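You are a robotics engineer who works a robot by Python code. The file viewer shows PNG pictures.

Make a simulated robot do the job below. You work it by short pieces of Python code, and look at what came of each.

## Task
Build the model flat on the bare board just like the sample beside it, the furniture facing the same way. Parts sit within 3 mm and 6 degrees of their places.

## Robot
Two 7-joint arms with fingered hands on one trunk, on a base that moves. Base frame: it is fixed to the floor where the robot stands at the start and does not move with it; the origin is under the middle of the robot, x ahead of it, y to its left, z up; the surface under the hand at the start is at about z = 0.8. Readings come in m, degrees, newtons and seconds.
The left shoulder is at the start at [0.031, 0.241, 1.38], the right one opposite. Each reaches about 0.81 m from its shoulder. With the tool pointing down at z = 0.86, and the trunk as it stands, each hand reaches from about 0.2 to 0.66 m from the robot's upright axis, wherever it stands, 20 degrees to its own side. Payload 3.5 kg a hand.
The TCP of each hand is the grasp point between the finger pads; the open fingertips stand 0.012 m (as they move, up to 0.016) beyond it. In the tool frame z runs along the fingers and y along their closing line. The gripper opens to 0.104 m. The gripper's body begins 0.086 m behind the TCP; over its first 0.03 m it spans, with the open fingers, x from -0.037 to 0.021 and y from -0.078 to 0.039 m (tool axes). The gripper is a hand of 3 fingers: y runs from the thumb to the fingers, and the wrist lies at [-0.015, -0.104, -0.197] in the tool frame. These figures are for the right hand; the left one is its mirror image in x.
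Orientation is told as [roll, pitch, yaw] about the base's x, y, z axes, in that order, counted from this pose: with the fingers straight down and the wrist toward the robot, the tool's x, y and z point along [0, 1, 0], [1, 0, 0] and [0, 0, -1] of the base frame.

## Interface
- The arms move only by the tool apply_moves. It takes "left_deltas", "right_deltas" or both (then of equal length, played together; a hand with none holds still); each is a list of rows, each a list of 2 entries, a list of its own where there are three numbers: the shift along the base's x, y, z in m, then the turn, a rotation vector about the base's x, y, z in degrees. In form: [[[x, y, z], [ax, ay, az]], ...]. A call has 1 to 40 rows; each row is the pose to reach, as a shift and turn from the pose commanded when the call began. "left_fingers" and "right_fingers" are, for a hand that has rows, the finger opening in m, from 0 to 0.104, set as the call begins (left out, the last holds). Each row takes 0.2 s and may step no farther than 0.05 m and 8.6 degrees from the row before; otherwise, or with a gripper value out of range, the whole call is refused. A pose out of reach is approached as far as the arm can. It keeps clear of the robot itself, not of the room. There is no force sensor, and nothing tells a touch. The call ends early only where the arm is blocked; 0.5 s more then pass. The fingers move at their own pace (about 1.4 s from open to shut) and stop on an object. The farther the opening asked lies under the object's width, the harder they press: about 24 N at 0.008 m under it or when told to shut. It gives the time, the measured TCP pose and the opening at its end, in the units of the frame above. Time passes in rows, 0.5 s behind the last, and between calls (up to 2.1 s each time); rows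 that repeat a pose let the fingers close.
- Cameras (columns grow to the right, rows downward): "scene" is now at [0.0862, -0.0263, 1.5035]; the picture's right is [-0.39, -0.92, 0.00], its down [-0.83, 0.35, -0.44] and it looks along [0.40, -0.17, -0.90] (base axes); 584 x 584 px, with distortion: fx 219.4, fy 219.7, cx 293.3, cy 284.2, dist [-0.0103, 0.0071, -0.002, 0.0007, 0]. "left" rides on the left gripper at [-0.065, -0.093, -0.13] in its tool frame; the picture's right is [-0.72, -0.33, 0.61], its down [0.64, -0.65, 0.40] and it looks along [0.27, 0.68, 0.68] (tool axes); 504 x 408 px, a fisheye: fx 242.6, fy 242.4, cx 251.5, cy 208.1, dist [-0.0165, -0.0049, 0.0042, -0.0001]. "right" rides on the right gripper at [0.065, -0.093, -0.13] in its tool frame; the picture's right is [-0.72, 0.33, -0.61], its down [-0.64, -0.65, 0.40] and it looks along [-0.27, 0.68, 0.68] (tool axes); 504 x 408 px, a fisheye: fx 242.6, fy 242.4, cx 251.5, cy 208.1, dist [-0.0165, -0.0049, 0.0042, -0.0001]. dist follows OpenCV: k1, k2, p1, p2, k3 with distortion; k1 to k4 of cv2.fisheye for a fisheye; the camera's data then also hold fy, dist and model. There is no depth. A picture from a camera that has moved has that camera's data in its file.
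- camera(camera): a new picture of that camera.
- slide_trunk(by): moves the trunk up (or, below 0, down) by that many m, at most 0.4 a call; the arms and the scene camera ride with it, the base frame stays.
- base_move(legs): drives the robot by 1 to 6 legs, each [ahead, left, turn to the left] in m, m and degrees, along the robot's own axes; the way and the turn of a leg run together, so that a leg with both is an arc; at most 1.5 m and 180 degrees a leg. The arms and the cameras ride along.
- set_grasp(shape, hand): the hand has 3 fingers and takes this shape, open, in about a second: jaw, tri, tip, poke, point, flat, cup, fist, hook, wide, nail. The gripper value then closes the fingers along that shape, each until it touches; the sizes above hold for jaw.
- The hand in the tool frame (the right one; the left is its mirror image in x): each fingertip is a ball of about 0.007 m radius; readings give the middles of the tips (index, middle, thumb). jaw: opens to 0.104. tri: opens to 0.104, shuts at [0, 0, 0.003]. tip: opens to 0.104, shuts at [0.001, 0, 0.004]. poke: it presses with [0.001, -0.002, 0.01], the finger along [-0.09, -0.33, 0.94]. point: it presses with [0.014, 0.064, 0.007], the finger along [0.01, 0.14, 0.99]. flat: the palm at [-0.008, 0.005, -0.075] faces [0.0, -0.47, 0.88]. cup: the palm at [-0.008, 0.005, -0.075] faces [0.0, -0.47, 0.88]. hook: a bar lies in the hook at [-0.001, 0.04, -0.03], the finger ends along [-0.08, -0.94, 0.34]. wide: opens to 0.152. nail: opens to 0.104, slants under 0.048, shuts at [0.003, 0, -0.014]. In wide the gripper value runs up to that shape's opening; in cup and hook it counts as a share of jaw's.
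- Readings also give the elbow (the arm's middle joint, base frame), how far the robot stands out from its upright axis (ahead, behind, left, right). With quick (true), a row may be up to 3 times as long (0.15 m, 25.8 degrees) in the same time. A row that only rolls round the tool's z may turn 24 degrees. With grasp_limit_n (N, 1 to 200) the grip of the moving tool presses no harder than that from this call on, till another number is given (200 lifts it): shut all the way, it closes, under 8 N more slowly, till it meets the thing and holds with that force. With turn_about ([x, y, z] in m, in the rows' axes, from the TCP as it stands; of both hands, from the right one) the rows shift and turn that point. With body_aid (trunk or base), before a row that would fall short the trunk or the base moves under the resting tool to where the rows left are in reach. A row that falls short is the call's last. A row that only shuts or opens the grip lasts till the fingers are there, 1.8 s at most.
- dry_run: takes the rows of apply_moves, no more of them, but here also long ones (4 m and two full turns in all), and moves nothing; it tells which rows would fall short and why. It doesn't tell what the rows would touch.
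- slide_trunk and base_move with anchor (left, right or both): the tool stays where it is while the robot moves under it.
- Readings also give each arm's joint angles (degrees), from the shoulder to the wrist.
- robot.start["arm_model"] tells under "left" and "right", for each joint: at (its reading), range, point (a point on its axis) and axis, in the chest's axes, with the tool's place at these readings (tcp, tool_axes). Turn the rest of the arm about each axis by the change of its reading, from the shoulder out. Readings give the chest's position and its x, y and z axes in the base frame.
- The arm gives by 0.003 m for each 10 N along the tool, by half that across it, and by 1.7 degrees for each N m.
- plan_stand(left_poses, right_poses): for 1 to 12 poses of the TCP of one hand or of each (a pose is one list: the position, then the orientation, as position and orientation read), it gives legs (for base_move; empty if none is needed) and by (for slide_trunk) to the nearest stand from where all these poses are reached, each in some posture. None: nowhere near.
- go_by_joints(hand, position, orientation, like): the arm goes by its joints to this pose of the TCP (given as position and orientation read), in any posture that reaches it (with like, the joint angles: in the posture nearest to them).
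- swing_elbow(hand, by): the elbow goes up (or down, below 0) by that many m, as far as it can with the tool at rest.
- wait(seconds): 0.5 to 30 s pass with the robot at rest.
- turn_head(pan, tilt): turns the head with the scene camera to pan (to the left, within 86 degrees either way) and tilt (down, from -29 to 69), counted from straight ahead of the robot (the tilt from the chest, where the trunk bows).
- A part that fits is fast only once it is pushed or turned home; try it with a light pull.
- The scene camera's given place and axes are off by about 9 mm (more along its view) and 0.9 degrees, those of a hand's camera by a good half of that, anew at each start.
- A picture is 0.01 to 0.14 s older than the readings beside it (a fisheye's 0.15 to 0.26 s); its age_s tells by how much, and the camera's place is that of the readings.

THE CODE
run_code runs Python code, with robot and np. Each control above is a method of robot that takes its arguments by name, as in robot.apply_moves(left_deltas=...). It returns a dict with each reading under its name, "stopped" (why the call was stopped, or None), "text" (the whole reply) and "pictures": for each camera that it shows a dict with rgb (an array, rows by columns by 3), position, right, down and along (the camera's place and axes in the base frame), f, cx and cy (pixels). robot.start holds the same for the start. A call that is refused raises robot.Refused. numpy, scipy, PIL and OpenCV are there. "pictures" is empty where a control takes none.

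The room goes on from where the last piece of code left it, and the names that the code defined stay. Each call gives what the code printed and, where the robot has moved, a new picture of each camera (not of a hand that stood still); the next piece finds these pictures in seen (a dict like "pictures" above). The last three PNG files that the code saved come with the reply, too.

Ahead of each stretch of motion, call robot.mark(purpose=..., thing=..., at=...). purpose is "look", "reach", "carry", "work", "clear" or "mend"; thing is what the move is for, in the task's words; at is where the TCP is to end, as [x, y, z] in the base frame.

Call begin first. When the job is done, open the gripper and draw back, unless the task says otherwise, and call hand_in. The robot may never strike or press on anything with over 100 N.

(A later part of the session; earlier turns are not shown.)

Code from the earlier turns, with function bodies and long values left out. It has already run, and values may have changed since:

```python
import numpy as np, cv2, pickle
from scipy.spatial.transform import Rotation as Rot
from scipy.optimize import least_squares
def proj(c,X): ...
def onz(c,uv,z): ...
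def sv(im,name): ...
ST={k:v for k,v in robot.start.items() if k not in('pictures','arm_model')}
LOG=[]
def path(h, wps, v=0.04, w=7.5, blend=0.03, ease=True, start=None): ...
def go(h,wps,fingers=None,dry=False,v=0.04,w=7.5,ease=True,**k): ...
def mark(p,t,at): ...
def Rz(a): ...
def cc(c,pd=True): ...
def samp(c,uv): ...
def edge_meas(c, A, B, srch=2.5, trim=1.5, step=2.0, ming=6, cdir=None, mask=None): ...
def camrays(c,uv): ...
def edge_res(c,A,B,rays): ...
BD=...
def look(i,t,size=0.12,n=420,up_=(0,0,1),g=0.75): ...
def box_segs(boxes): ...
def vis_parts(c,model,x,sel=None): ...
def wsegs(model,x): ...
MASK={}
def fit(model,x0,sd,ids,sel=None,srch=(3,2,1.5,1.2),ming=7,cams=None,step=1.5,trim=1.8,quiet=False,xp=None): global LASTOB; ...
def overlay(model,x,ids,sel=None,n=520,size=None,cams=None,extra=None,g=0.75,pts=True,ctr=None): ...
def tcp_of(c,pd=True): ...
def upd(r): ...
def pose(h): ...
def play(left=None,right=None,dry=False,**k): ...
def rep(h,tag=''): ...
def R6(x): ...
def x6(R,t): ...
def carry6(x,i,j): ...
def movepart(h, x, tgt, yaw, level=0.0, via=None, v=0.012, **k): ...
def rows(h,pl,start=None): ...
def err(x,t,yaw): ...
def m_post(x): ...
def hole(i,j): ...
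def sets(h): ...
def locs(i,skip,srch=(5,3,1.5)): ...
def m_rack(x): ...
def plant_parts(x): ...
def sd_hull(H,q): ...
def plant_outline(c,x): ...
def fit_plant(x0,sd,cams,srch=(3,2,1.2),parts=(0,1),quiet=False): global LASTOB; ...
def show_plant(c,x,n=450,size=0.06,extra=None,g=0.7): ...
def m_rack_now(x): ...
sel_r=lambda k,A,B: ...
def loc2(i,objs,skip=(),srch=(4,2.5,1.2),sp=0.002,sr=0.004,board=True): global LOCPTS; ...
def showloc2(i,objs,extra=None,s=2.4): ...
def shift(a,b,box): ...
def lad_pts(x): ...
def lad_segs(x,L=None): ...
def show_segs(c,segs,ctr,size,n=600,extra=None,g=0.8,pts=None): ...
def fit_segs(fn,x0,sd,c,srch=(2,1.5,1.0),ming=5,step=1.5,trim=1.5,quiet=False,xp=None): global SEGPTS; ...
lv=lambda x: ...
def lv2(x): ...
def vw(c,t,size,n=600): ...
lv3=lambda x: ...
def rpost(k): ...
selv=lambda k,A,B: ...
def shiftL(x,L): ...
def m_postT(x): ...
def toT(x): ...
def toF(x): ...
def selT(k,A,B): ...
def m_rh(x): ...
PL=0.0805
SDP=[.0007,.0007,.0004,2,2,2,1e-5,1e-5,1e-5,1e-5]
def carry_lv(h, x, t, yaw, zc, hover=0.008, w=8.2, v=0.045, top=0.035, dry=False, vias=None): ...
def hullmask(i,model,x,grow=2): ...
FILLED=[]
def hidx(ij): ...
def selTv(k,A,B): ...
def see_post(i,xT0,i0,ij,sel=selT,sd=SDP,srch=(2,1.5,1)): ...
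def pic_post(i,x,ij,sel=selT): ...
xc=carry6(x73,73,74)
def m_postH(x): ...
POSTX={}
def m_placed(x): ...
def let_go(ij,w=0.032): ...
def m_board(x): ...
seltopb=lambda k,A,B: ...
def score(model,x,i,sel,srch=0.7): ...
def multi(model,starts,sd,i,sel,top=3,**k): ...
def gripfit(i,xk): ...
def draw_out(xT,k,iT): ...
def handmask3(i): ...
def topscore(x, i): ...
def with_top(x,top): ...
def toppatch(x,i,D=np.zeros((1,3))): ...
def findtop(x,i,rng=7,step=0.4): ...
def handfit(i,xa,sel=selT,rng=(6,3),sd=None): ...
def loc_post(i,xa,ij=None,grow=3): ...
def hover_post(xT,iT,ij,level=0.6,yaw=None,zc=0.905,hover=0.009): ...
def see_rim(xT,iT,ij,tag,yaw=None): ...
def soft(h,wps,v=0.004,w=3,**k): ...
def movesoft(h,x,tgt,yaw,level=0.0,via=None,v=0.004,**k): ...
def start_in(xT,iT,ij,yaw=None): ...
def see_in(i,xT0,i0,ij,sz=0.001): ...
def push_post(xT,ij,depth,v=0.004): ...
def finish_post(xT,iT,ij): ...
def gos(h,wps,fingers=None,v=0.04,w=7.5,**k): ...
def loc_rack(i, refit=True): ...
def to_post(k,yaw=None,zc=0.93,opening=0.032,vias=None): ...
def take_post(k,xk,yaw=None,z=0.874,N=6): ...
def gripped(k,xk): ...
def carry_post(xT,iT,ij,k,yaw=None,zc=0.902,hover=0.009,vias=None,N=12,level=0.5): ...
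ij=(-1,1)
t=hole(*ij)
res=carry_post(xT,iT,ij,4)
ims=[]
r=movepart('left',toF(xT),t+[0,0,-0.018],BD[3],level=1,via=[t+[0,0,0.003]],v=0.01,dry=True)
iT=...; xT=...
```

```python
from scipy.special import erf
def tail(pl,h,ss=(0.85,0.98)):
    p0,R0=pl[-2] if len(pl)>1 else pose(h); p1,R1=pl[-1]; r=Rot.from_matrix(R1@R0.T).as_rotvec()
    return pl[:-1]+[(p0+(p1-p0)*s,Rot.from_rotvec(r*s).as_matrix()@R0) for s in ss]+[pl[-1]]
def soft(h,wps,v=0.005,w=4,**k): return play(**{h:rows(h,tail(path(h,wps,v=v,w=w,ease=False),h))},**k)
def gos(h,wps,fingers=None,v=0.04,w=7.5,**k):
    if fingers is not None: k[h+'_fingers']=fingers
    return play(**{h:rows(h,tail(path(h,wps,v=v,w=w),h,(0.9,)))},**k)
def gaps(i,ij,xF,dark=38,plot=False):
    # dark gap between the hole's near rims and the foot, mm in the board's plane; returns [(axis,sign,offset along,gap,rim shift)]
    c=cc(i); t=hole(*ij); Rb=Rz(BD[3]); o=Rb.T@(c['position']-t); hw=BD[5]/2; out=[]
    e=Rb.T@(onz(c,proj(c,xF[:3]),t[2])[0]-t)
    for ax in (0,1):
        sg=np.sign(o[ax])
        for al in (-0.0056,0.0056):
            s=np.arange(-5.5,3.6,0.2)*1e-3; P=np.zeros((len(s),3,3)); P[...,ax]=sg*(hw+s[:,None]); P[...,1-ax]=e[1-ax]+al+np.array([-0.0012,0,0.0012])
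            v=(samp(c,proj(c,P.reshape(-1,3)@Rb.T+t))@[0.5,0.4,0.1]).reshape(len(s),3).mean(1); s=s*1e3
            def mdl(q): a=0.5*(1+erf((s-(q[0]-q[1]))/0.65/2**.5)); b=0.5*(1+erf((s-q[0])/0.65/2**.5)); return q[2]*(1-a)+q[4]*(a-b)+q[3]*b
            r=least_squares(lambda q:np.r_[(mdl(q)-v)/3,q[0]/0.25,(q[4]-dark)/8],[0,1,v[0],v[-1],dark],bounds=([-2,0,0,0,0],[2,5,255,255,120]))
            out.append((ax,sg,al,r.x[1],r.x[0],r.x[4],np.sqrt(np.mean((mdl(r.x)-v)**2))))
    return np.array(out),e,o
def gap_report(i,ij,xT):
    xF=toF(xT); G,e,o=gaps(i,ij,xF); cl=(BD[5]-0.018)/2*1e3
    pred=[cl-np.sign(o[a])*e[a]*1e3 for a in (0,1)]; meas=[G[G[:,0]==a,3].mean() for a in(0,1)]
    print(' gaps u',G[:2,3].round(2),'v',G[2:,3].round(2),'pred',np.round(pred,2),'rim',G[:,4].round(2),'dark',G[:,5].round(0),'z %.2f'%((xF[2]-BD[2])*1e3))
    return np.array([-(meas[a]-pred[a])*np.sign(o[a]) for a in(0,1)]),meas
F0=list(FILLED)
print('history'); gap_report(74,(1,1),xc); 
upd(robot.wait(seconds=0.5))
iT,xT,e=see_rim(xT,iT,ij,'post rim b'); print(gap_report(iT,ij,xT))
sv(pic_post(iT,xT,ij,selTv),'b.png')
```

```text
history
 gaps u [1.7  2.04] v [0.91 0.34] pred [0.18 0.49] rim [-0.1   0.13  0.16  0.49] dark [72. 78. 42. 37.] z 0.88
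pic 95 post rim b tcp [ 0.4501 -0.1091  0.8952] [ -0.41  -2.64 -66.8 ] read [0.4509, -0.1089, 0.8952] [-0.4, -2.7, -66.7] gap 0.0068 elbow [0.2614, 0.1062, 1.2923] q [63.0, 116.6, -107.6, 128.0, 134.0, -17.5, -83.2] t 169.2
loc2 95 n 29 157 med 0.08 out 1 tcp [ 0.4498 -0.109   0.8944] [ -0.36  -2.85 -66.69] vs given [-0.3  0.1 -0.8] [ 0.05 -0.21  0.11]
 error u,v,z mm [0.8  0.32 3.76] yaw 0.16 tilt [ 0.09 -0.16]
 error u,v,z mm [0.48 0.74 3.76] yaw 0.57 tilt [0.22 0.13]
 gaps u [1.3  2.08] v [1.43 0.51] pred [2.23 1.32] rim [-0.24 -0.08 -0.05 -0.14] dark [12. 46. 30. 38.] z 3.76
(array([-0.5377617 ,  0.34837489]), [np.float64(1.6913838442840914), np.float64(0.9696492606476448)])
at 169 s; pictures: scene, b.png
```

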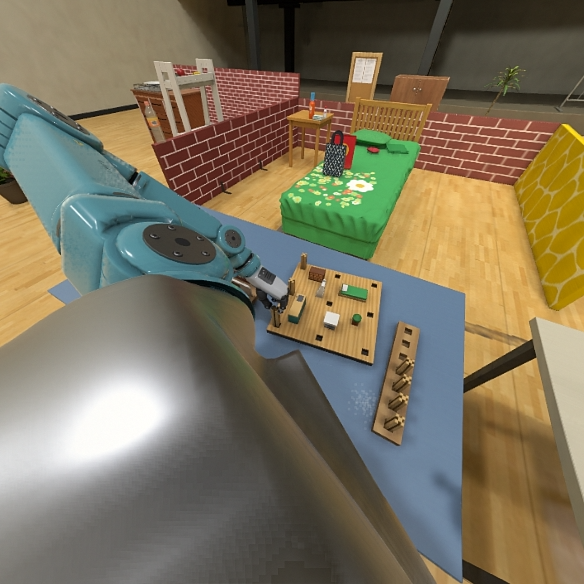

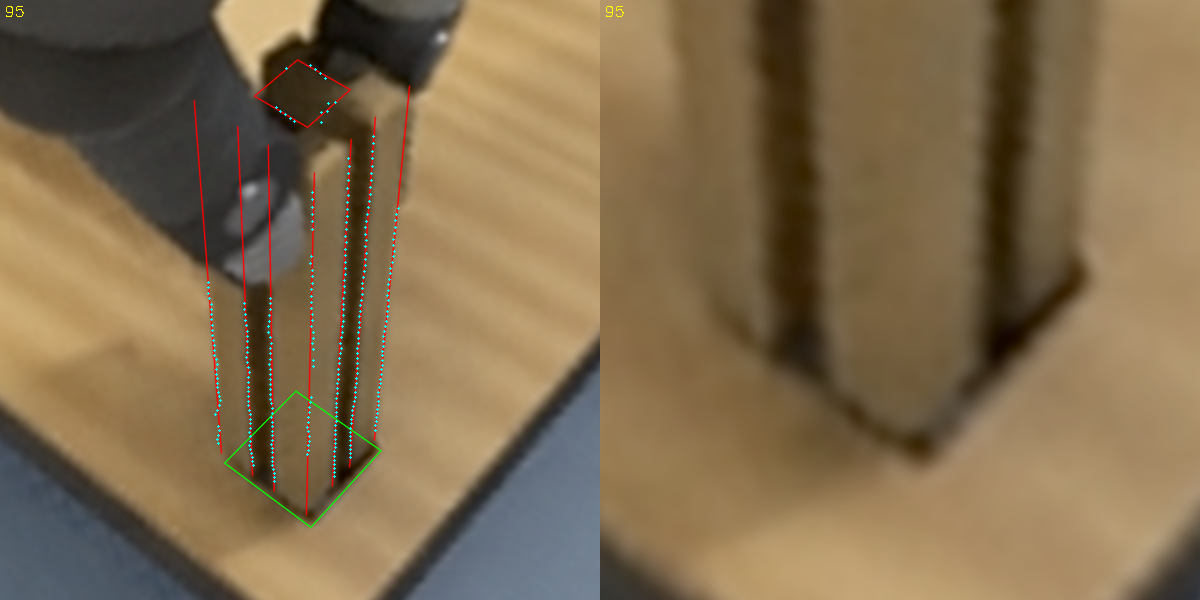

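```python
xF=toF(xT); xF[:3]+=Rz(BD[3])@np.array([-0.00025,0.00017,-0.0003]); xT=with_top(np.r_[xT[:3]+[0,0,-0.0003],xT[3:]],xT[:3]+[0,0,-0.0003]) 
def with_foot(xT,foot):
    z=xT[:3]-foot; z/=np.linalg.norm(z); R=Rot.align_vectors([z],[R6(xT)[:,2]])[0].as_matrix()@R6(xT); return np.r_[x6(R,foot+z*xT[8]),xT[6:]]
xT=with_foot(xT,xF[:3]); err(toF(xT),t,BD[3])
movesoft('left',toF(xT),t+[0,0,0.0013],BD[3],level=0)
iT,xT,e=see_rim(xT,iT,ij,'post rim c'); print(gap_report(iT,ij,xT))
sv(pic_post(iT,xT,ij,selTv),'b.png')
```

```text
error u,v,z mm [0.23 0.91 3.46] yaw 0.57 tilt [0.28 0.34]
["left joints allow a turn about the tool's z of: [190.0, -40.0]"]
pic 96 post rim c tcp [ 0.4501 -0.109   0.892 ] [ -0.42  -3.21 -67.32] read [0.4505, -0.11, 0.8931] [-0.4, -3.2, -67.4] gap 0.0068 elbow [0.2639, 0.1095, 1.2866] q [64.5, 116.3, -109.1, 127.5, 134.6, -18.0, -84.7] t 169.9
loc2 96 n 27 158 med 0.10 out 1 tcp [ 0.4505 -0.1103  0.8923] [ -0.35  -3.24 -67.1 ] vs given [ 0.4 -1.3  0.3] [ 0.07 -0.03  0.22]
 error u,v,z mm [ 0.51 -1.04  1.42] yaw 0.16 tilt [-0.07  0.18]
 error u,v,z mm [ 1.03 -1.51  1.42] yaw 0.07 tilt [-0.23 -0.3 ]
 gaps u [0.97 1.69] v [1.93 1.82] pred [1.9  2.52] rim [-0.25 -0.15 -0.42 -0.46] dark [32. 31.  9. 16.] z 1.42
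(array([-0.57045712,  0.64520026]), [np.float64(1.3285197900509966), np.float64(1.8728120431906343)])
at 170 s; pictures: scene, b.png
```

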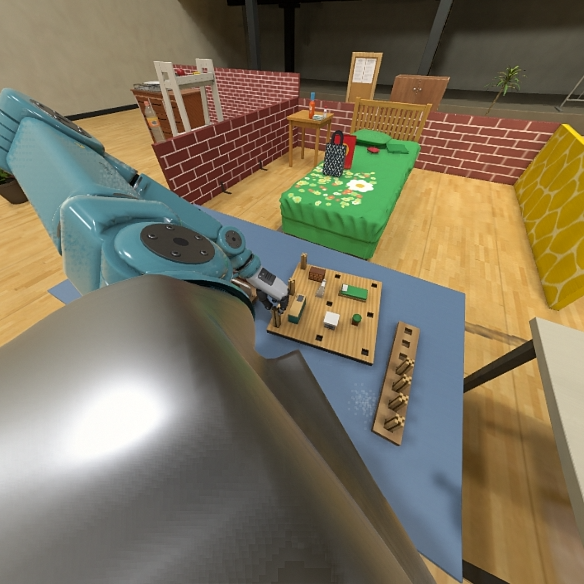

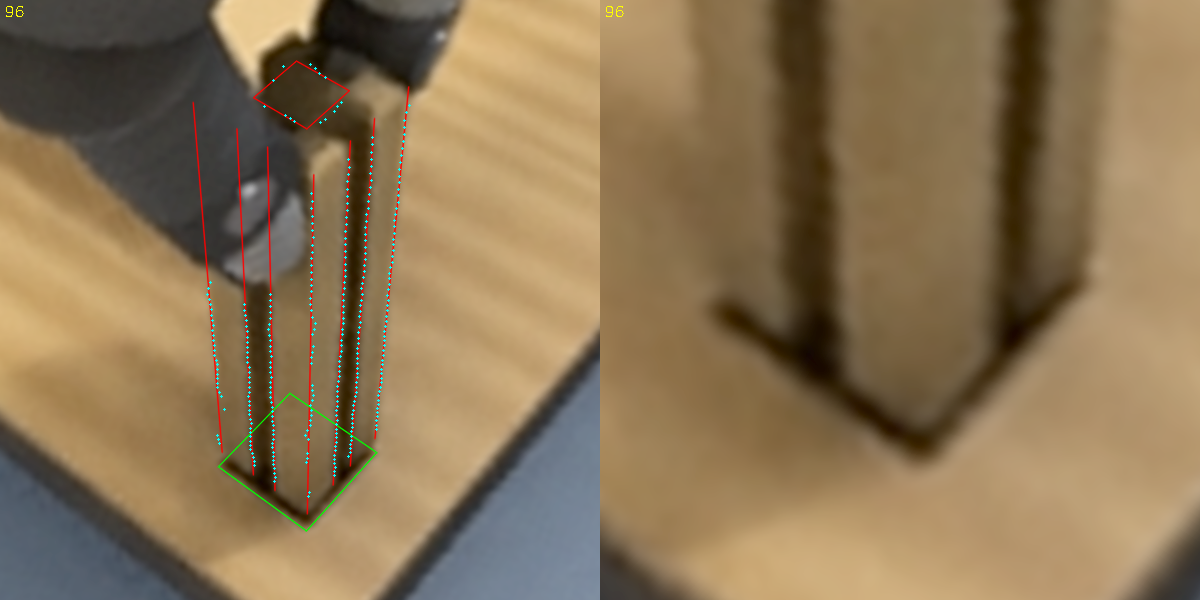

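```python
def see_rim(xT,iT,ij,tag,yaw=None,usegap=True):
    yaw=BD[3] if yaw is None else yaw
    i=rep('left',tag); loc_post(i,carry6(xT,iT,i),ij,3); xa=carry6(xT,iT,i); t=hole(*ij); err(toF(xa),t,yaw)
    inside=toF(xa)[2]<BD[2]
    x=fit(m_postH if inside else m_postT,xa,[.0003,.0003,.0001,2,1,1]+[1e-5]*4,[i],sel=selTv,srch=(1.5,1,1),ming=3,trim=2.5,step=1,quiet=True)
    # across the line of sight trust the fit; along it the carried pose and the dark gap
    fa=toF(xa)[:3]; ff=toF(x)[:3]; a=(fa-cc(i)['position'])*[1,1,0]; a/=np.linalg.norm(a); d=ff-fa; f=ff-a*(d@a)*0.75
    x=with_foot(x,f); err(toF(x),t,yaw)
    if usegap and not inside:
        g,meas=gap_report(i,ij,x)
        if min(meas)>0.6:
            g3=Rz(BD[3])@np.r_[g,0]*1e-3; x=with_foot(x,f+a*np.clip(g3@a,-0.001,0.001)*0.6)
    e=err(toF(x),t,yaw); return i,x,e
xT=with_foot(xT,t+Rz(BD[3])@np.array([0.0005,-0.00095,0.0014]))
movesoft('left',toF(xT),t+[0,0,0.0011],BD[3],level=0)
iT,xT,e=see_rim(xT,iT,ij,'post rim d')
sv(pic_post(iT,xT,ij,selTv),'b.png')
```

```text
["left joints allow a turn about the tool's z of: [190.0, -50.0]"]
pic 97 post rim d tcp [ 0.4479 -0.1098  0.8935] [ -0.38  -3.26 -67.21] read [0.4489, -0.1085, 0.894] [-0.4, -3.2, -67.3] gap 0.0068 elbow [0.2592, 0.1076, 1.2884] q [64.6, 116.5, -109.3, 127.7, 134.6, -17.9, -84.8] t 170.6
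loc2 97 n 28 155 med 0.10 out 2 tcp [ 0.4489 -0.1098  0.8921] [ -0.24  -3.33 -67.21] vs given [ 1.   0.  -1.4] [ 0.15 -0.06 -0.01]
 error u,v,z mm [-0.68 -0.04  1.16] yaw -0.03 tilt [-0.01  0.05]
 error u,v,z mm [-0.55 -0.11  1.16] yaw -0.13 tilt [-0.02 -0.04]
 gaps u [2.13 0.28] v [1.88 1.11] pred [0.22 0.99] rim [-0.11 -0.03 -0.12 -0.11] dark [44. 38. 29. 22.] z 1.16
 error u,v,z mm [-0.18 -0.58  1.16] yaw -0.13 tilt [-0.25 -0.4 ]
at 171 s; pictures: scene, b.png
```

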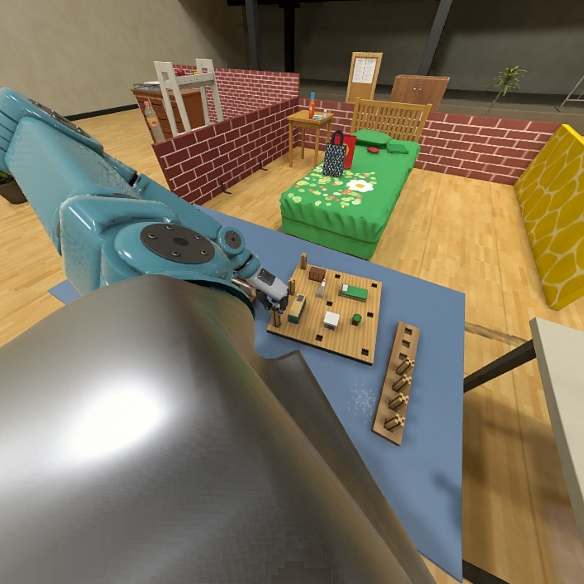

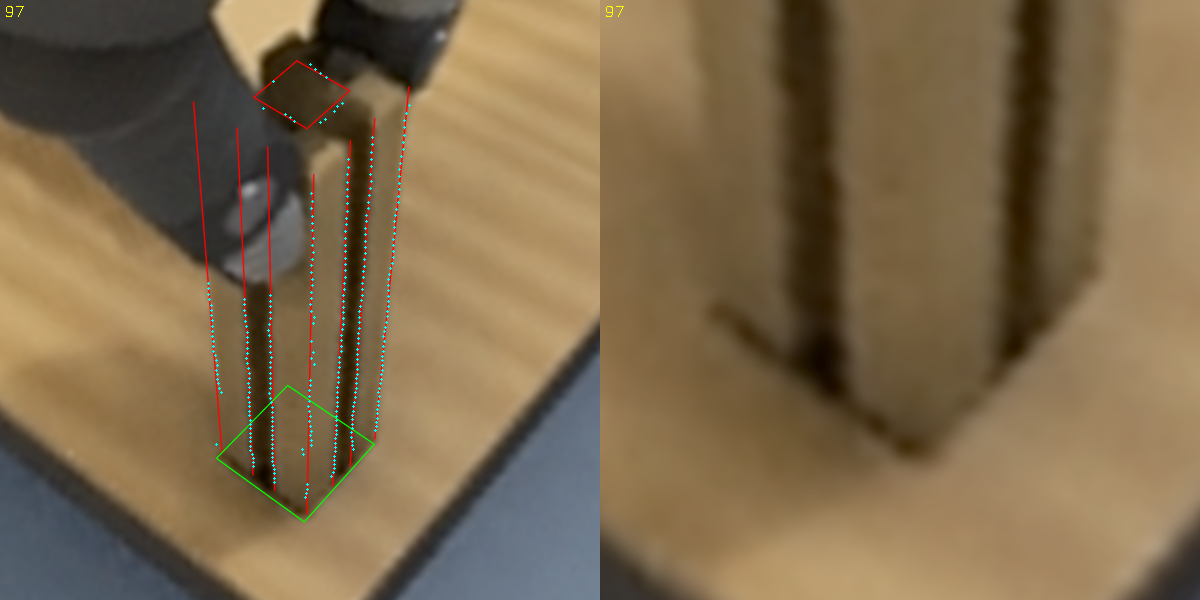

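```python
def gaps(i,ij,xF,dark=32):
    c=cc(i); t=hole(*ij); Rb=Rz(BD[3]); o=Rb.T@(c['position']-t); hw=BD[5]/2; out=[]
    e=Rb.T@(onz(c,proj(c,xF[:3]),t[2])[0]-t)
    for ax in (0,1):
        sg=np.sign(o[ax]); sl=o[1-ax]/abs(o[ax]); s0=sg*e[ax]+0.009-hw
        for al in (-0.0056,0.0056):
            s=np.arange(-4.5,3.1,0.2)*1e-3; P=np.zeros((len(s),3,3)); P[...,ax]=sg*(hw+s[:,None]); P[...,1-ax]=e[1-ax]+al+np.array([-0.001,0,0.001])+(np.minimum(s-s0,0)*sl)[:,None]
            v=(samp(c,proj(c,P.reshape(-1,3)@Rb.T+t))@[0.5,0.4,0.1]).reshape(len(s),3).mean(1); s=s*1e3
            def mdl(q): a=0.5*(1+erf((s-(q[0]-q[1]))/0.6/2**.5)); b=0.5*(1+erf((s-q[0])/0.6/2**.5)); return q[2]*(1-a)+q[4]*(a-b)+q[3]*b
            r=least_squares(lambda q:np.r_[(mdl(q)-v)/3,q[0]/0.25,(q[4]-dark)/5],[0,1,v[0],v[-1],dark],bounds=([-2,0,0,0,0],[2,5,255,255,120]))
            out.append((ax,sg,al,r.x[1],r.x[0],r.x[4],np.sqrt(np.mean((mdl(r.x)-v)**2))))
    return np.array(out),e,o
xT=with_foot(xT,t+Rz(BD[3])@np.array([-0.00055,-0.0001,0.00116]))
gap_report(74,(1,1),xc); gap_report(97,ij,xT); gap_report(96,ij,carry6(xT,97,96)); gap_report(95,ij,carry6(xT,97,95))
iT,xT,e=start_in(xT,iT,ij)
sv(pic_post(iT,xT,ij,selTv),'b.png')
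```

```text
gaps u [0.51 0.66] v [0.84 1.86] pred [0.18 0.49] rim [-0.28 -0.12  0.07  0.44] dark [33. 34. 35. 62.] z 0.88
 gaps u [1.97 0.59] v [1.68 1.7 ] pred [0.22 0.98] rim [-0.06 -0.19 -0.21 -0.09] dark [51. 33. 29. 27.] z 1.16
 gaps u [2.01 1.87] v [2.01 2.07] pred [1.49 2.01] rim [-0.21 -0.12 -0.42 -0.4 ] dark [32. 36. 12. 20.] z 1.40
 gaps u [2.05 2.12] v [1.35 1.47] pred [1.98 0.97] rim [-0.21 -0.06 -0.1  -0.19] dark [20. 48. 30. 45.] z 3.44
["left joints allow a turn about the tool's z of: [190.0, -50.0]"]
pic 98 post started tcp [ 0.4494 -0.1081  0.8873] [ -0.35  -3.27 -67.24] read [0.4501, -0.1084, 0.8882] [-0.4, -3.2, -67.3] gap 0.0068 elbow [0.26, 0.1075, 1.2847] q [65.7, 115.9, -110.9, 126.8, 135.0, -17.8, -85.8] t 171.8
loc2 98 n 29 161 med 0.11 out 5 tcp [ 0.4496 -0.1091  0.8879] [ -0.2   -3.36 -67.19] vs given [ 0.2 -0.9  0.5] [ 0.15 -0.1   0.06]
 error u,v,z mm [ 0.39  0.3  -3.08] yaw -0.09 tilt [-0.04 -0.09]
 error u,v,z mm [ 0.06 -0.22 -3.08] yaw -0.09 tilt [-0.49  0.06]
 error u,v,z mm [ 0.06 -0.22 -3.08] yaw -0.09 tilt [-0.49  0.06]
at 172 s; pictures: scene, left, b.png
```

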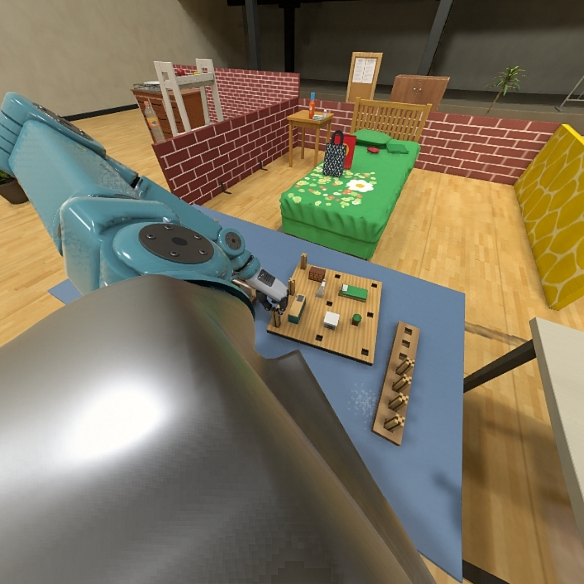

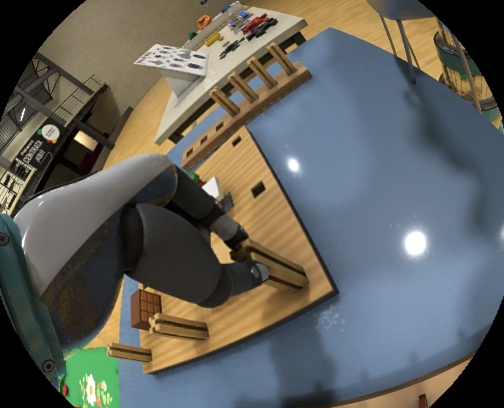

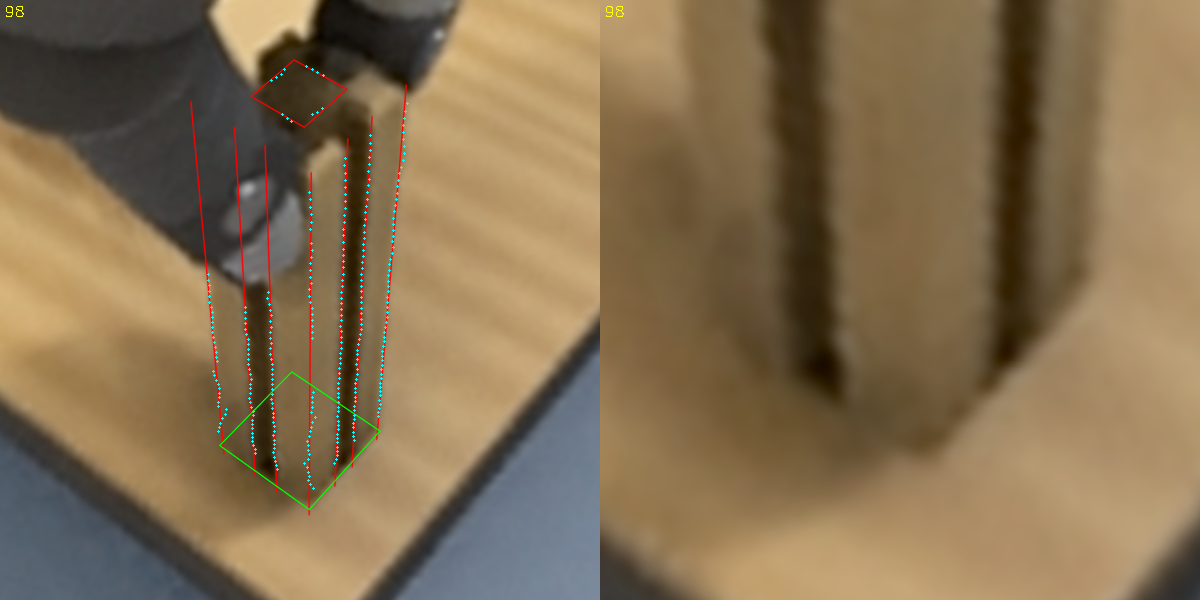

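```python
see_rim.__defaults__=(None,False)
ok,iT,xT=finish_post(xT,iT,ij); print(ok)
if ok:
    i,xk=to_post(3); sv(np.hstack(overlay(m_post,xk,[i],sel=selv,n=500,size=0.1)),'b.png')
```

```text
push [ -0.2  -0.3 -14.7]
["left joints allow a turn about the tool's z of: [200.0, -60.0]"]
pic 99 post home tcp [ 0.4495 -0.1088  0.8747] [ -0.34  -3.02 -67.12] read [0.4507, -0.1095, 0.875] [-0.3, -3.0, -67.1] gap 0.0054 elbow [0.2688, 0.1113, 1.2784] q [67.1, 113.8, -113.6, 125.4, 135.3, -16.3, -86.9] t 173.5
loc2 99 n 28 164 med 0.10 out 12 tcp [ 0.4502 -0.11    0.8748] [ -0.2   -3.16 -67.15] vs given [ 0.7 -1.2  0.1] [ 0.13 -0.13 -0.03]
 error u,v,z mm [  0.29  -1.04 -16.11] yaw 0.00 tilt [-0.3   0.15]
 error u,v,z mm [ -0.    -0.12 -15.79] yaw 0.37 tilt [0.65 0.72]
 top above board 64.7
["left joints allow a turn about the tool's z of: [200.0, -60.0]"]
pic 100 post free tcp [ 0.4493 -0.1077  0.8728] [ -0.42  -2.93 -67.14] read [0.4488, -0.1074, 0.8726] [-0.5, -2.8, -67.2] gap 0.0341 elbow [0.2724, 0.111, 1.2758] q [67.3, 113.5, -114.2, 125.1, 135.3, -16.1, -87.1] t 175.0
loc2 100 n 28 164 med 0.12 out 16 tcp [ 0.4496 -0.109   0.8718] [ -0.31  -3.03 -67.15] vs given [ 0.3 -1.2 -1.1] [ 0.11 -0.1  -0.01]
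 error u,v,z mm [  0.    0.  -15.7] yaw 0.00 tilt [0. 0.]
 error u,v,z mm [  1.18  -1.72 -15.57] yaw 0.01 tilt [-0.58 -1.12]
 top above board 64.9
True
DRY: every row is in reach
["left joints allow a turn about the tool's z of: [180.0, -80.0]"]
pic 101 over post 3 tcp [ 0.5432 -0.4519  0.9069] [ -0.1    0.1  -79.37] read [0.5427, -0.4517, 0.9086] [0.0, 0.2, -79.3] gap 0.0329 elbow [0.4625, -0.0784, 1.068] q [45.6, 44.0, -53.7, 113.6, 57.8, -63.2, -0.1] t 178.2
loc2 101 n 37 53 med 0.05 out 0 tcp [ 0.5426 -0.4517  0.9059] [ -0.16   0.11 -79.39] vs given [-0.5  0.3 -1.1] [-0.06  0.01 -0.02]
 rack moved [0.24 0.14] -0.02
 post 3 off [-0.03  0.05 -0.  ] yaw,tilt [11.08 -0.03 -0.05]
at 178 s; pictures: scene, left, a.png, b.png
```

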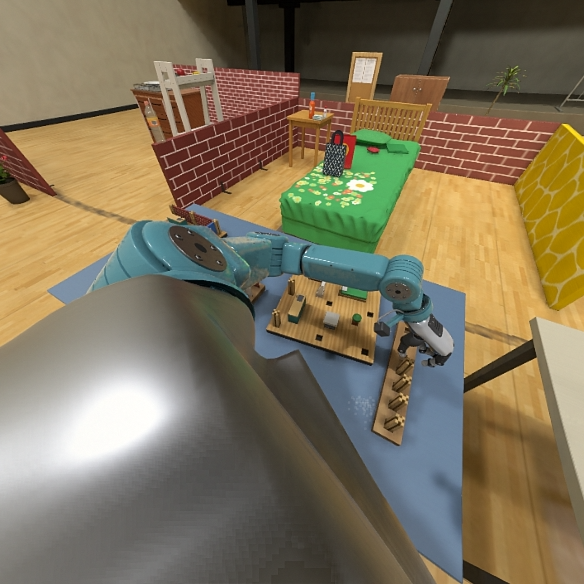

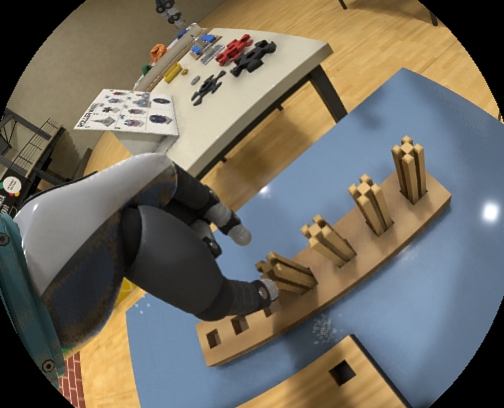

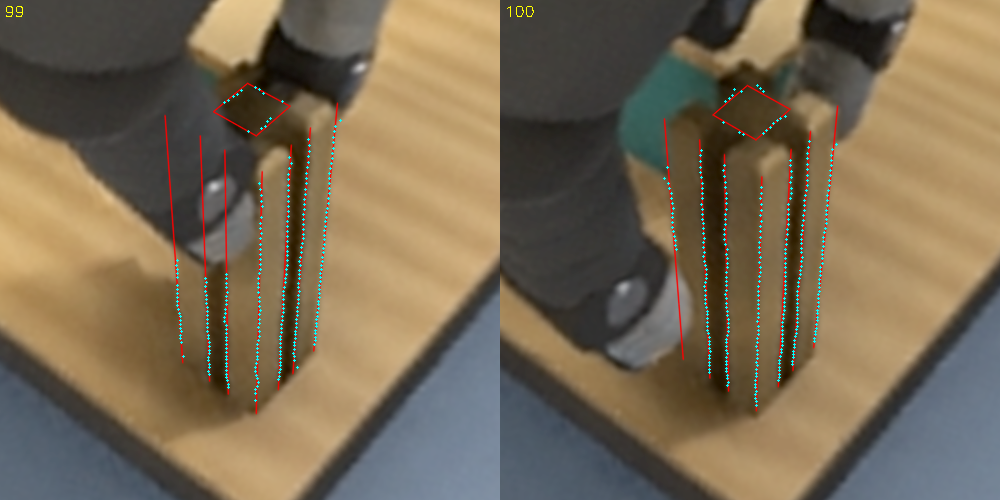

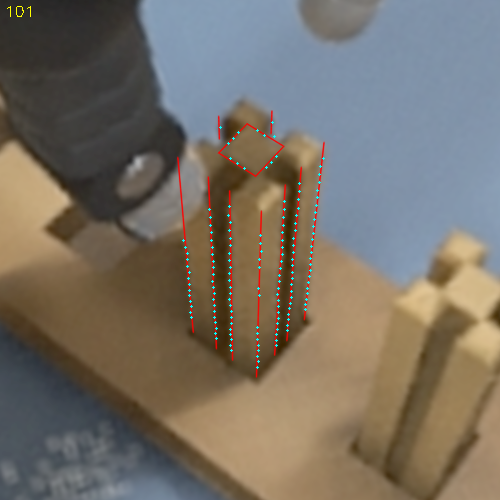

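```python
for q in FILLED: POSTX[q]=np.r_[hole(*q)+[0,0,0.065],BD[3],0,0,0.018,0.0046,PL,0.008]
k=3; ij=(1,0); t=hole(*ij)
res=take_post(k,xk,N=7)
if res:
    iT,xT=res; sv(overlay(m_postT,xT,[iT],sel=selTv,n=500,size=0.1)[0],'a.png')
    if np.abs(xT[4:6]).max()<3.5:
        res=carry_post(xT,iT,ij,k,N=7)
        if res: iT,xT=res; sv(pic_post(iT,xT,ij),'b.png')
```

```text
["left joints allow a turn about the tool's z of: [180.0, -110.0]"]
pic 102 around post tcp [ 0.5444 -0.4517  0.8734] [  0.54  -0.06 -79.33] read [0.5444, -0.4508, 0.8745] [0.5, 0.0, -79.3] gap 0.0274 elbow [0.4551, -0.0798, 1.0602] q [42.5, 43.2, -55.2, 110.4, 54.8, -58.8, -2.2] t 179.5
loc2 102 n 43 343 med 0.07 out 8 tcp [ 0.5433 -0.4517  0.874 ] [  0.42  -0.22 -79.33] vs given [-1.1 -0.1  0.5] [-0.12 -0.15  0.  ]
 post off the pinch [ 0.33  0.25 -0.  ] [[-0.0005, 0.0193, 0.0035], [0.0089, -0.004, -0.046], [0.0003, -0.0211, 0.003]]
["left joints allow a turn about the tool's z of: [180.0, -110.0]"]
pic 103 post gripped tcp [ 0.5443 -0.4518  0.8736] [  0.54  -0.07 -79.33] read [0.5443, -0.4509, 0.8747] [0.5, 0.0, -79.3] gap 0.015 elbow [0.4551, -0.0798, 1.0602] q [42.5, 43.2, -55.2, 110.4, 54.8, -58.8, -2.2] t 180.6
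loc2 103 n 43 326 med 0.08 out 9 tcp [ 0.5435 -0.4517  0.8734] [  0.48  -0.17 -79.31] vs given [-0.9  0.  -0.3] [-0.06 -0.1   0.03]
 gripped: ncc 0.89 [ 0.      0.0009 -0.    ] yaw,tilt [14.5   0.21 -0.47] in tool [-0.7 -1.1  2. ] [[-0.0015, 0.0126, 0.0032], [0.0087, -0.0039, -0.0485], [0.0001, -0.0132, 0.0016]]
DRY: every row is in reach
["left joints allow a turn about the tool's z of: [30.0, -200.0]"]
pic 104 post over hole tcp [ 0.7378 -0.1494  0.898 ] [  0.22  -0.01 -75.1 ] read [0.7404, -0.1498, 0.8986] [0.1, 0.0, -75.2] gap 0.0109 elbow [0.45, -0.0057, 1.1323] q [45.4, 61.0, -36.3, 60.5, 101.9, -69.1, -69.5] t 184.2
loc2 104 n 91 154 med 0.06 out 0 tcp [ 0.7383 -0.1482  0.8998] [  0.2   -0.19 -75.06] vs given [0.5 1.1 1.8] [-0.01 -0.18  0.04]
 scores [78, 77, 72, 72]
 top shift [-1.8 -1.   0. ] ncc 0.84 yaw,tilt [17.19  4.71 -1.08] top in tool [ -2.7  -0.  -11.9] axis [-2.1  4.5]
loc2 104 n 101 154 med 0.06 out 0 tcp [ 0.7383 -0.1483  0.8998] [  0.2   -0.19 -75.07] vs given [0.5 1.1 1.8] [-0.02 -0.17  0.04]
 error u,v,z mm [ 1.22  4.88 10.6 ] yaw -1.91 tilt [ 4.72 -1.04]
at 184 s; pictures: scene, left, a.png, b.png
```

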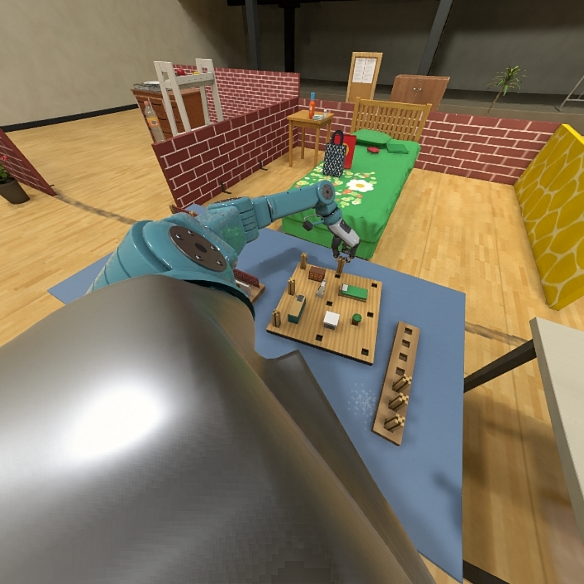

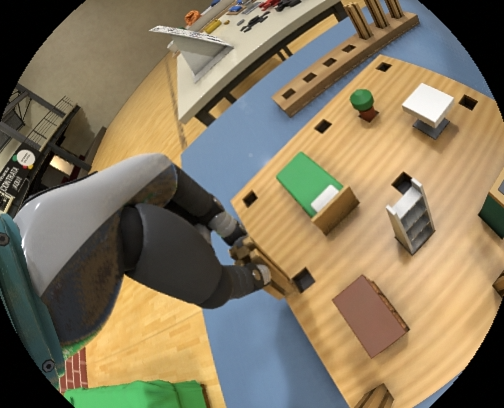

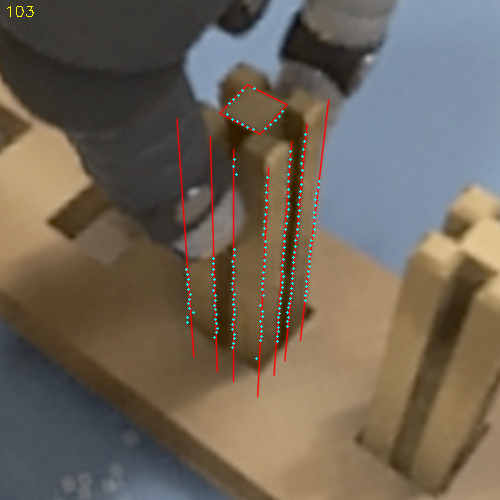

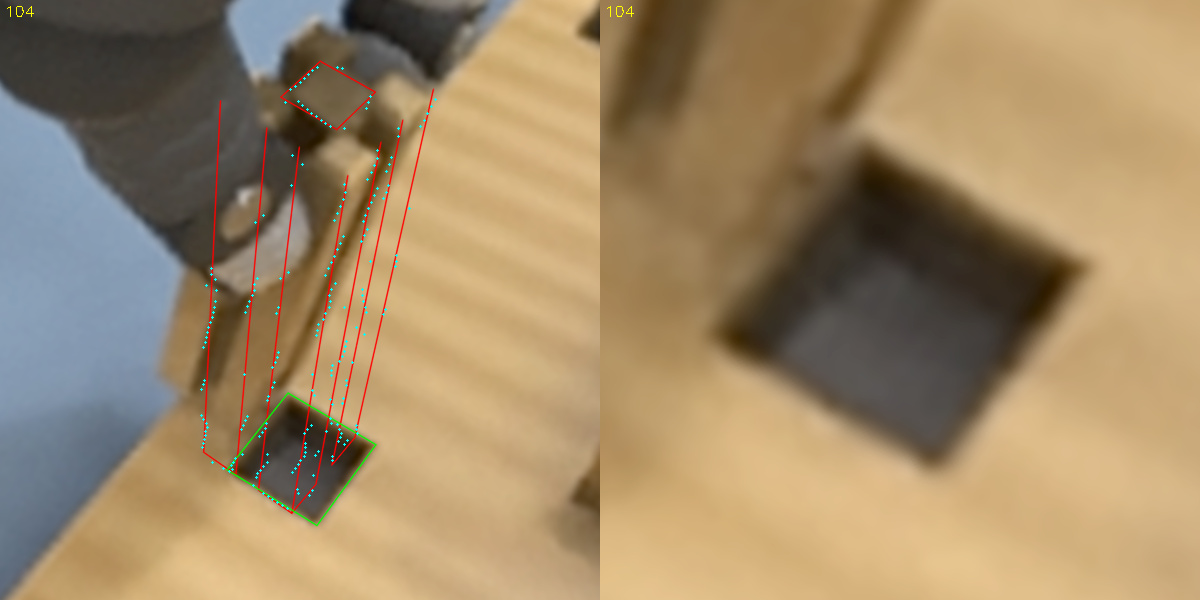

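```python
print(ST['left_fingertips'])
xa=carry6(xT,104,104); p_,R_=tcp_of(104)
xa=np.r_[x6(Rz(18),xT[:3]),xT[6:]]
x=handfit(104,xa,rng=(6,18),sd=[.001,.001,.001,3,3,3]+[1e-5]*4); err(toF(x),t,BD[3])
sv(np.hstack([overlay(m_postT,x,[104],sel=selT,n=700,size=0.1)[0],look(104,x[:3]-[0,0,0.03],0.1,700)['rgb']]),'b.png')
```

```text
[[-0.0009, 0.011, 0.0043], [0.0079, -0.0043, -0.055], [0.0001, -0.0119, 0.0027]]
 scores [174, 174, 157, 150]
 top shift [-0.2  0.6  0. ] ncc 0.84 yaw,tilt [ 17.3    4.58 -12.48] top in tool [ -2.6   1.2 -10.9] axis [-12.9   1.4]
 error u,v,z mm [16.15 -1.64 11.58] yaw -1.79 tilt [  4.58 -12.48]
at 184 s; pictures: b.png
```

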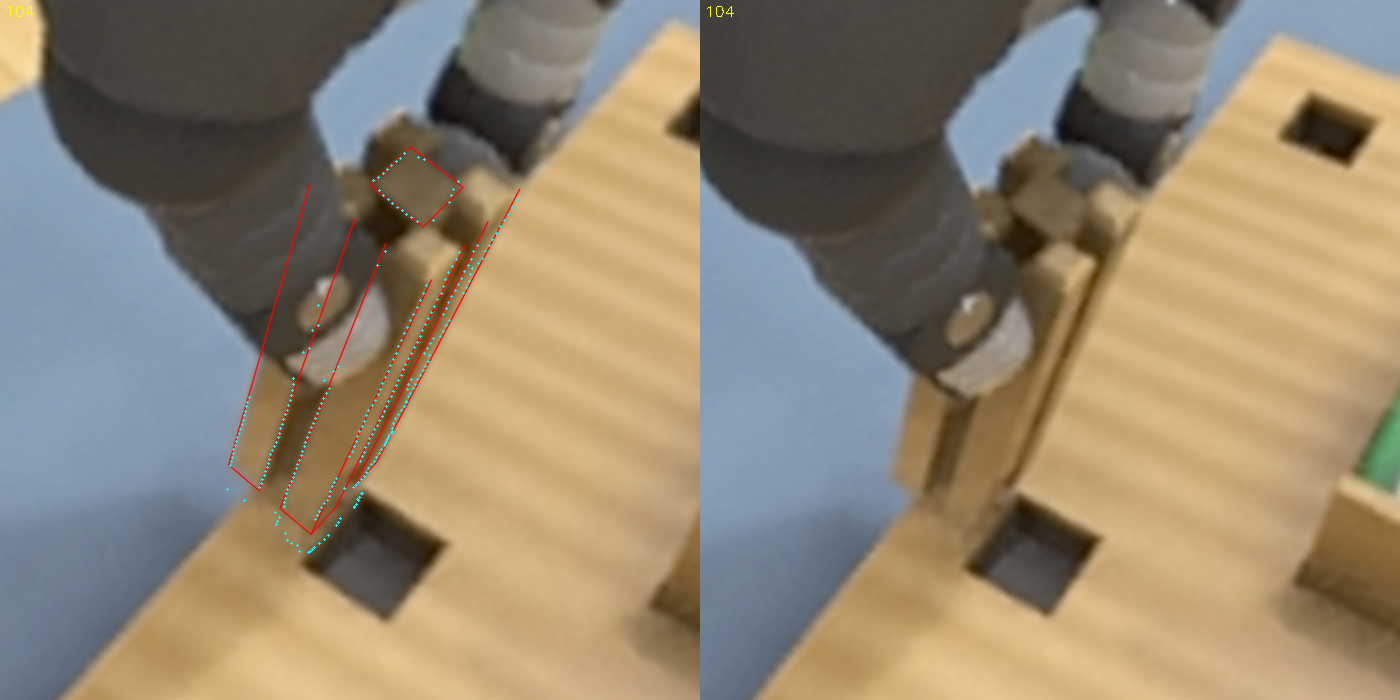

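```python
xT=x.copy(); iT=104
r=movepart('left',toF(xT),t+[0,0,-0.018],BD[3],level=1,via=[t+[0,0,0.01]],v=0.01,dry=True)
if r['text'].startswith('every'):
    mark('mend','post',t+[0,0,0.078])
    movesoft('left',toF(xT),t+[0,0,0.010],BD[3],level=1,v=0.008,w=5,grasp_limit_n=12)
    i=rep('left','post levelled'); loc_post(i,carry6(xT,iT,i),None,6); x=handfit(i,carry6(xT,iT,i),rng=(5,7),sd=[.001,.001,.001,3,3,3]+[1e-5]*4)
    loc_post(i,x,None,2); xT=fit(m_postT,x,SDP,[i],sel=selT,srch=(1.5,1,1),ming=3,trim=1.2,step=1); iT=i; err(toF(xT),t,BD[3]); print(ST['left_fingertips'])
    sv(pic_post(iT,xT,ij),'b.png')
else: print(r['text'][:800])
```

```text
DRY: every row is in reach
["left joints allow a turn about the tool's z of: [0.0, -180.0]"]
pic 105 post levelled tcp [ 0.7384 -0.1482  0.8978] [-13.24  -1.49 -73.22] read [0.7384, -0.1481, 0.8994] [-13.1, -1.4, -73.3] gap 0.0119 elbow [0.4923, -0.0635, 1.1319] q [59.9, 50.3, -39.1, 32.0, 100.8, -85.3, -75.7] t 185.3
loc2 105 n 88 146 med 0.06 out 0 tcp [ 0.7377 -0.1473  0.8978] [-12.82  -1.37 -73.21] vs given [-0.6  0.8 -0. ] [0.42 0.12 0.02]
 scores [185, 182, 164, 158]
 top shift [0.6 0.6 0. ] ncc 0.91 yaw,tilt [16.66  3.01  1.67] top in tool [ -1.9   1.8 -10. ] axis [-12.    4.7]
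loc2 105 n 88 146 med 0.06 out 0 tcp [ 0.7377 -0.1473  0.8978] [-12.82  -1.37 -73.21] vs given [-0.6  0.8 -0. ] [0.42 0.12 0.02]
fit [ 0.7386 -0.1488  0.9078 16.6065  3.0892  1.7587  0.018   0.0046  0.0805  0.008 ] 
 sd [0.0001 0.0002 0.0003 0.2651 0.1384 0.1081 0.     0.     0.     0.    ] [(105, 305, 0.16)]
 error u,v,z mm [-0.38  3.26  6.71] yaw -2.49 tilt [3.09 1.76]
[[-0.0009, 0.0106, 0.0032], [0.0076, -0.0022, -0.0583], [-0.0001, -0.0121, 0.0024]]
at 185 s; pictures: scene, left, b.png
```

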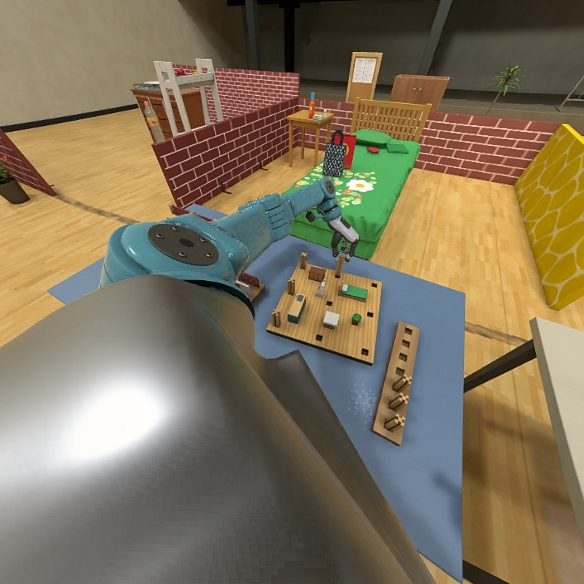

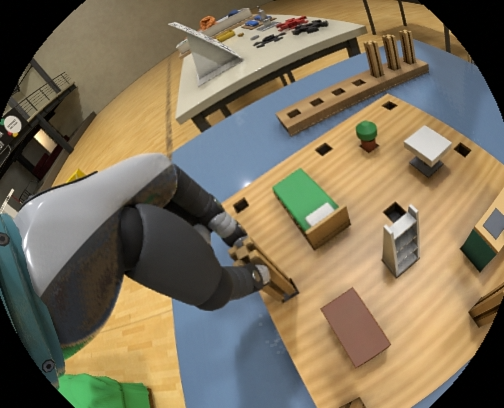

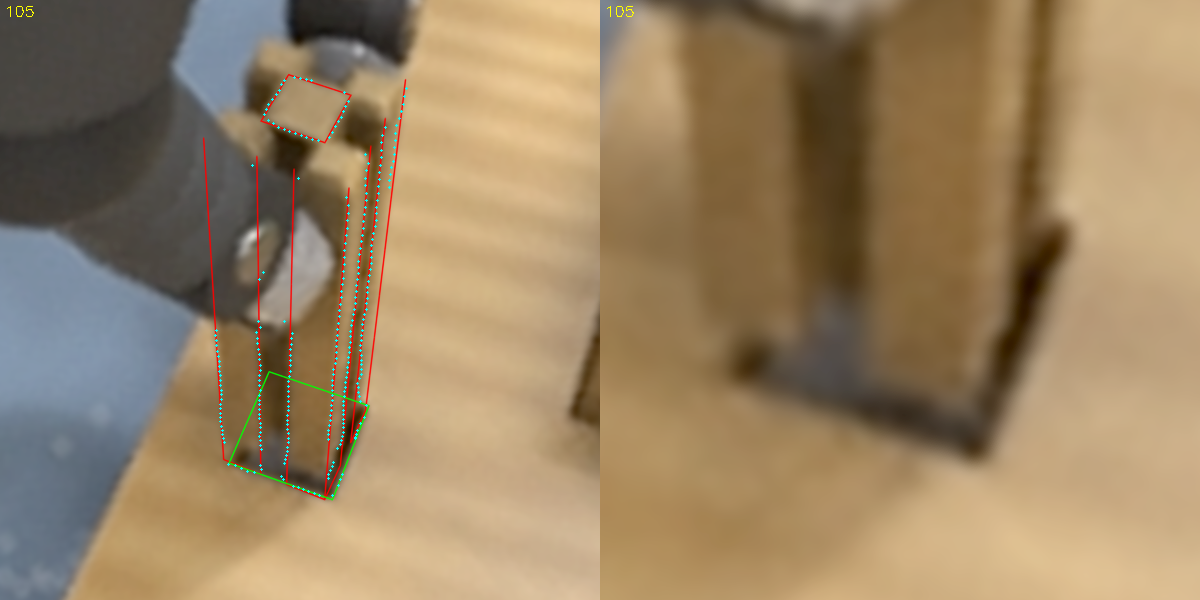

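```python
def fit_post(i,x0,sd,ij,srch=(2.5,1.5,1),xp=None,quiet=False):
    c=cc(i); x=np.array(x0,float); x0=x.copy() if xp is None else np.array(xp); sd=np.array(sd); t=hole(*ij); Rb=Rz(BD[3]); global LASTOB
    for s in srch:
        S=wsegs(m_postT,x); S0=box_segs(m_postT(x)[2]); ks=[];uv=[];w=[]; mid=proj(c,x[:3]-R6(x)[:,2]*0.06)[0]
        for k,a,b in vis_parts(c,m_postT,x,selT):
            d=S[k,1]-S[k,0]; A,B=S[k,0]+d*a,S[k,0]+d*b; bottom=k>=12 and S0[k,:,2].max()<-0.01
            if bottom:
                q=proj(c,[A,B]); tt=q[1]-q[0]; nr=np.array([-tt[1],tt[0]]); up_=proj(c,(A+B)/2+R6(x)[:,2]*0.005)[0]-q.mean(0)
                m=edge_meas(c,A,B,srch=s,ming=6,mask=MASK.get(i),step=1,trim=1.0,cdir=np.sign(nr@up_)*np.array([1,0.8,0.4]))
                if len(m):
                    e=(onz(c,m,t[2])-t)@Rb; m=m[np.abs(e[:,:2]).max(1)<BD[5]/2-0.0014]
            else: m=edge_meas(c,A,B,srch=min(s,1.5),ming=3,mask=MASK.get(i),step=1,trim=1.2 if k<12 else 2.5)
            ks+=[k]*len(m); uv+=list(m); w+=[1.0 if (bottom or k<12) else 0.5]*len(m)
        ks=np.array(ks); uv=np.array(uv); w=np.array(w); ry=camrays(c,uv)
        def f(y): S=wsegs(m_postT,x0+y*sd); e=edge_res(c,S[ks,0],S[ks,1],ry)/0.4; return np.r_[w*np.sign(e)*np.sqrt(np.log1p(e*e)),y]
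        r=least_squares(f,(x-x0)/sd); x=x0+r.x*sd
    LASTOB={i:uv}; nb=int(((ks>=12)&(w==1)).sum())
    if not quiet: p_,R_=tcp_of(i); print(' fit_post n',len(ks),'bottom',nb,'top',int((ks<12).sum()),'top in tool',(R_.T@(x[:3]-p_)*1000).round(1),'axis',np.degrees(R_.T@R6(x)[:,2])[:2].round(1))
    return x
x104=x.copy() if False else None
xa=with_foot(xT,t+Rz(BD[3])@np.array([0.0,0.0,0.0075]))
for sz in (0.0003,0.002):
    y=fit_post(105,xa,[.001,.001,sz,3,3,3]+[1e-5]*4,ij); err(toF(y),t,BD[3])
print([ (tcp_of(j)[1].T@(xx[:3]-tcp_of(j)[0])*1000).round(1) for j,xx in((105,xT),)])
sv(pic_post(105,y,ij),'b.png')
```

```text
fit_post n 277 bottom 15 top 30 top in tool [ -2.3   1.3 -10.7] axis [-13.1   2.3]
 error u,v,z mm [0.81 0.2  7.47] yaw -2.23 tilt [ 0.98 -0.08]
 fit_post n 274 bottom 15 top 30 top in tool [ -2.2   1.4 -10.6] axis [-13.    2.3]
 error u,v,z mm [0.82 0.16 7.36] yaw -2.26 tilt [ 1.   -0.06]
[array([-1.8,  1.9, -9.8])]
at 185 s; pictures: b.png
```

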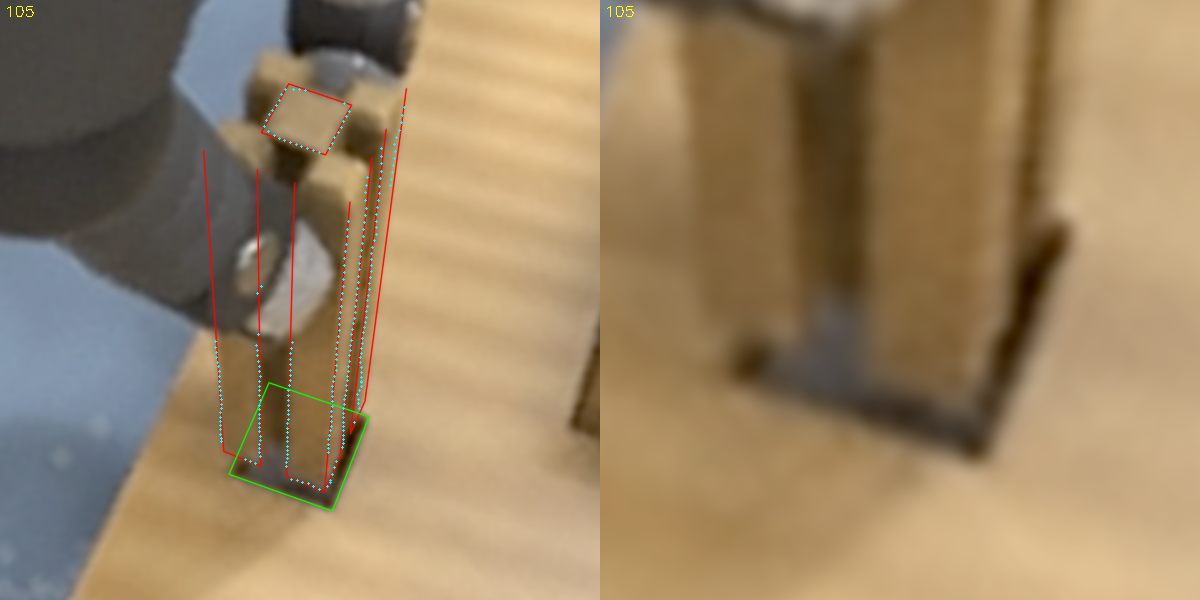

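```python
xT=y.copy(); iT=105
xT=with_foot(xT,toF(xT)[:3]+Rz(BD[3])@np.array([-0.0004,0,0]))
mark('carry','post',t+[0,0,0.07])
movesoft('left',toF(xT),t+[0,0,0.0016],BD[3],level=0.5)
iT,xT,e=see_rim(xT,iT,ij,'post rim'); gap_report(iT,ij,xT)
sv(pic_post(iT,xT,ij,selTv),'b.png')
```

```text
["left joints allow a turn about the tool's z of: [0.0, -170.0]"]
pic 106 post rim tcp [ 0.7373 -0.1472  0.892 ] [-13.09  -1.72 -70.81] read [0.7381, -0.1461, 0.8928] [-13.3, -1.8, -70.9] gap 0.0117 elbow [0.4863, -0.0551, 1.1307] q [57.1, 51.4, -37.9, 34.8, 101.8, -82.9, -73.6] t 186.3
loc2 106 n 89 144 med 0.06 out 0 tcp [ 0.7381 -0.1464  0.8924] [-13.18  -1.89 -70.87] vs given [0.8 0.7 0.4] [-0.09 -0.17 -0.06]
 error u,v,z mm [0.64 0.24 1.96] yaw 0.06 tilt [0.29 0.41]
 error u,v,z mm [0.85 0.45 2.  ] yaw 0.28 tilt [0.65 0.43]
 error u,v,z mm [0.85 0.45 2.  ] yaw 0.28 tilt [0.65 0.43]
 gaps u [1.85 1.8 ] v [1.8  2.05] pred [1.53 0.79] rim [0.03 0.12 0.29 0.32] dark [32. 37. 36. 43.] z 2.00
at 186 s; pictures: scene, left, b.png
```

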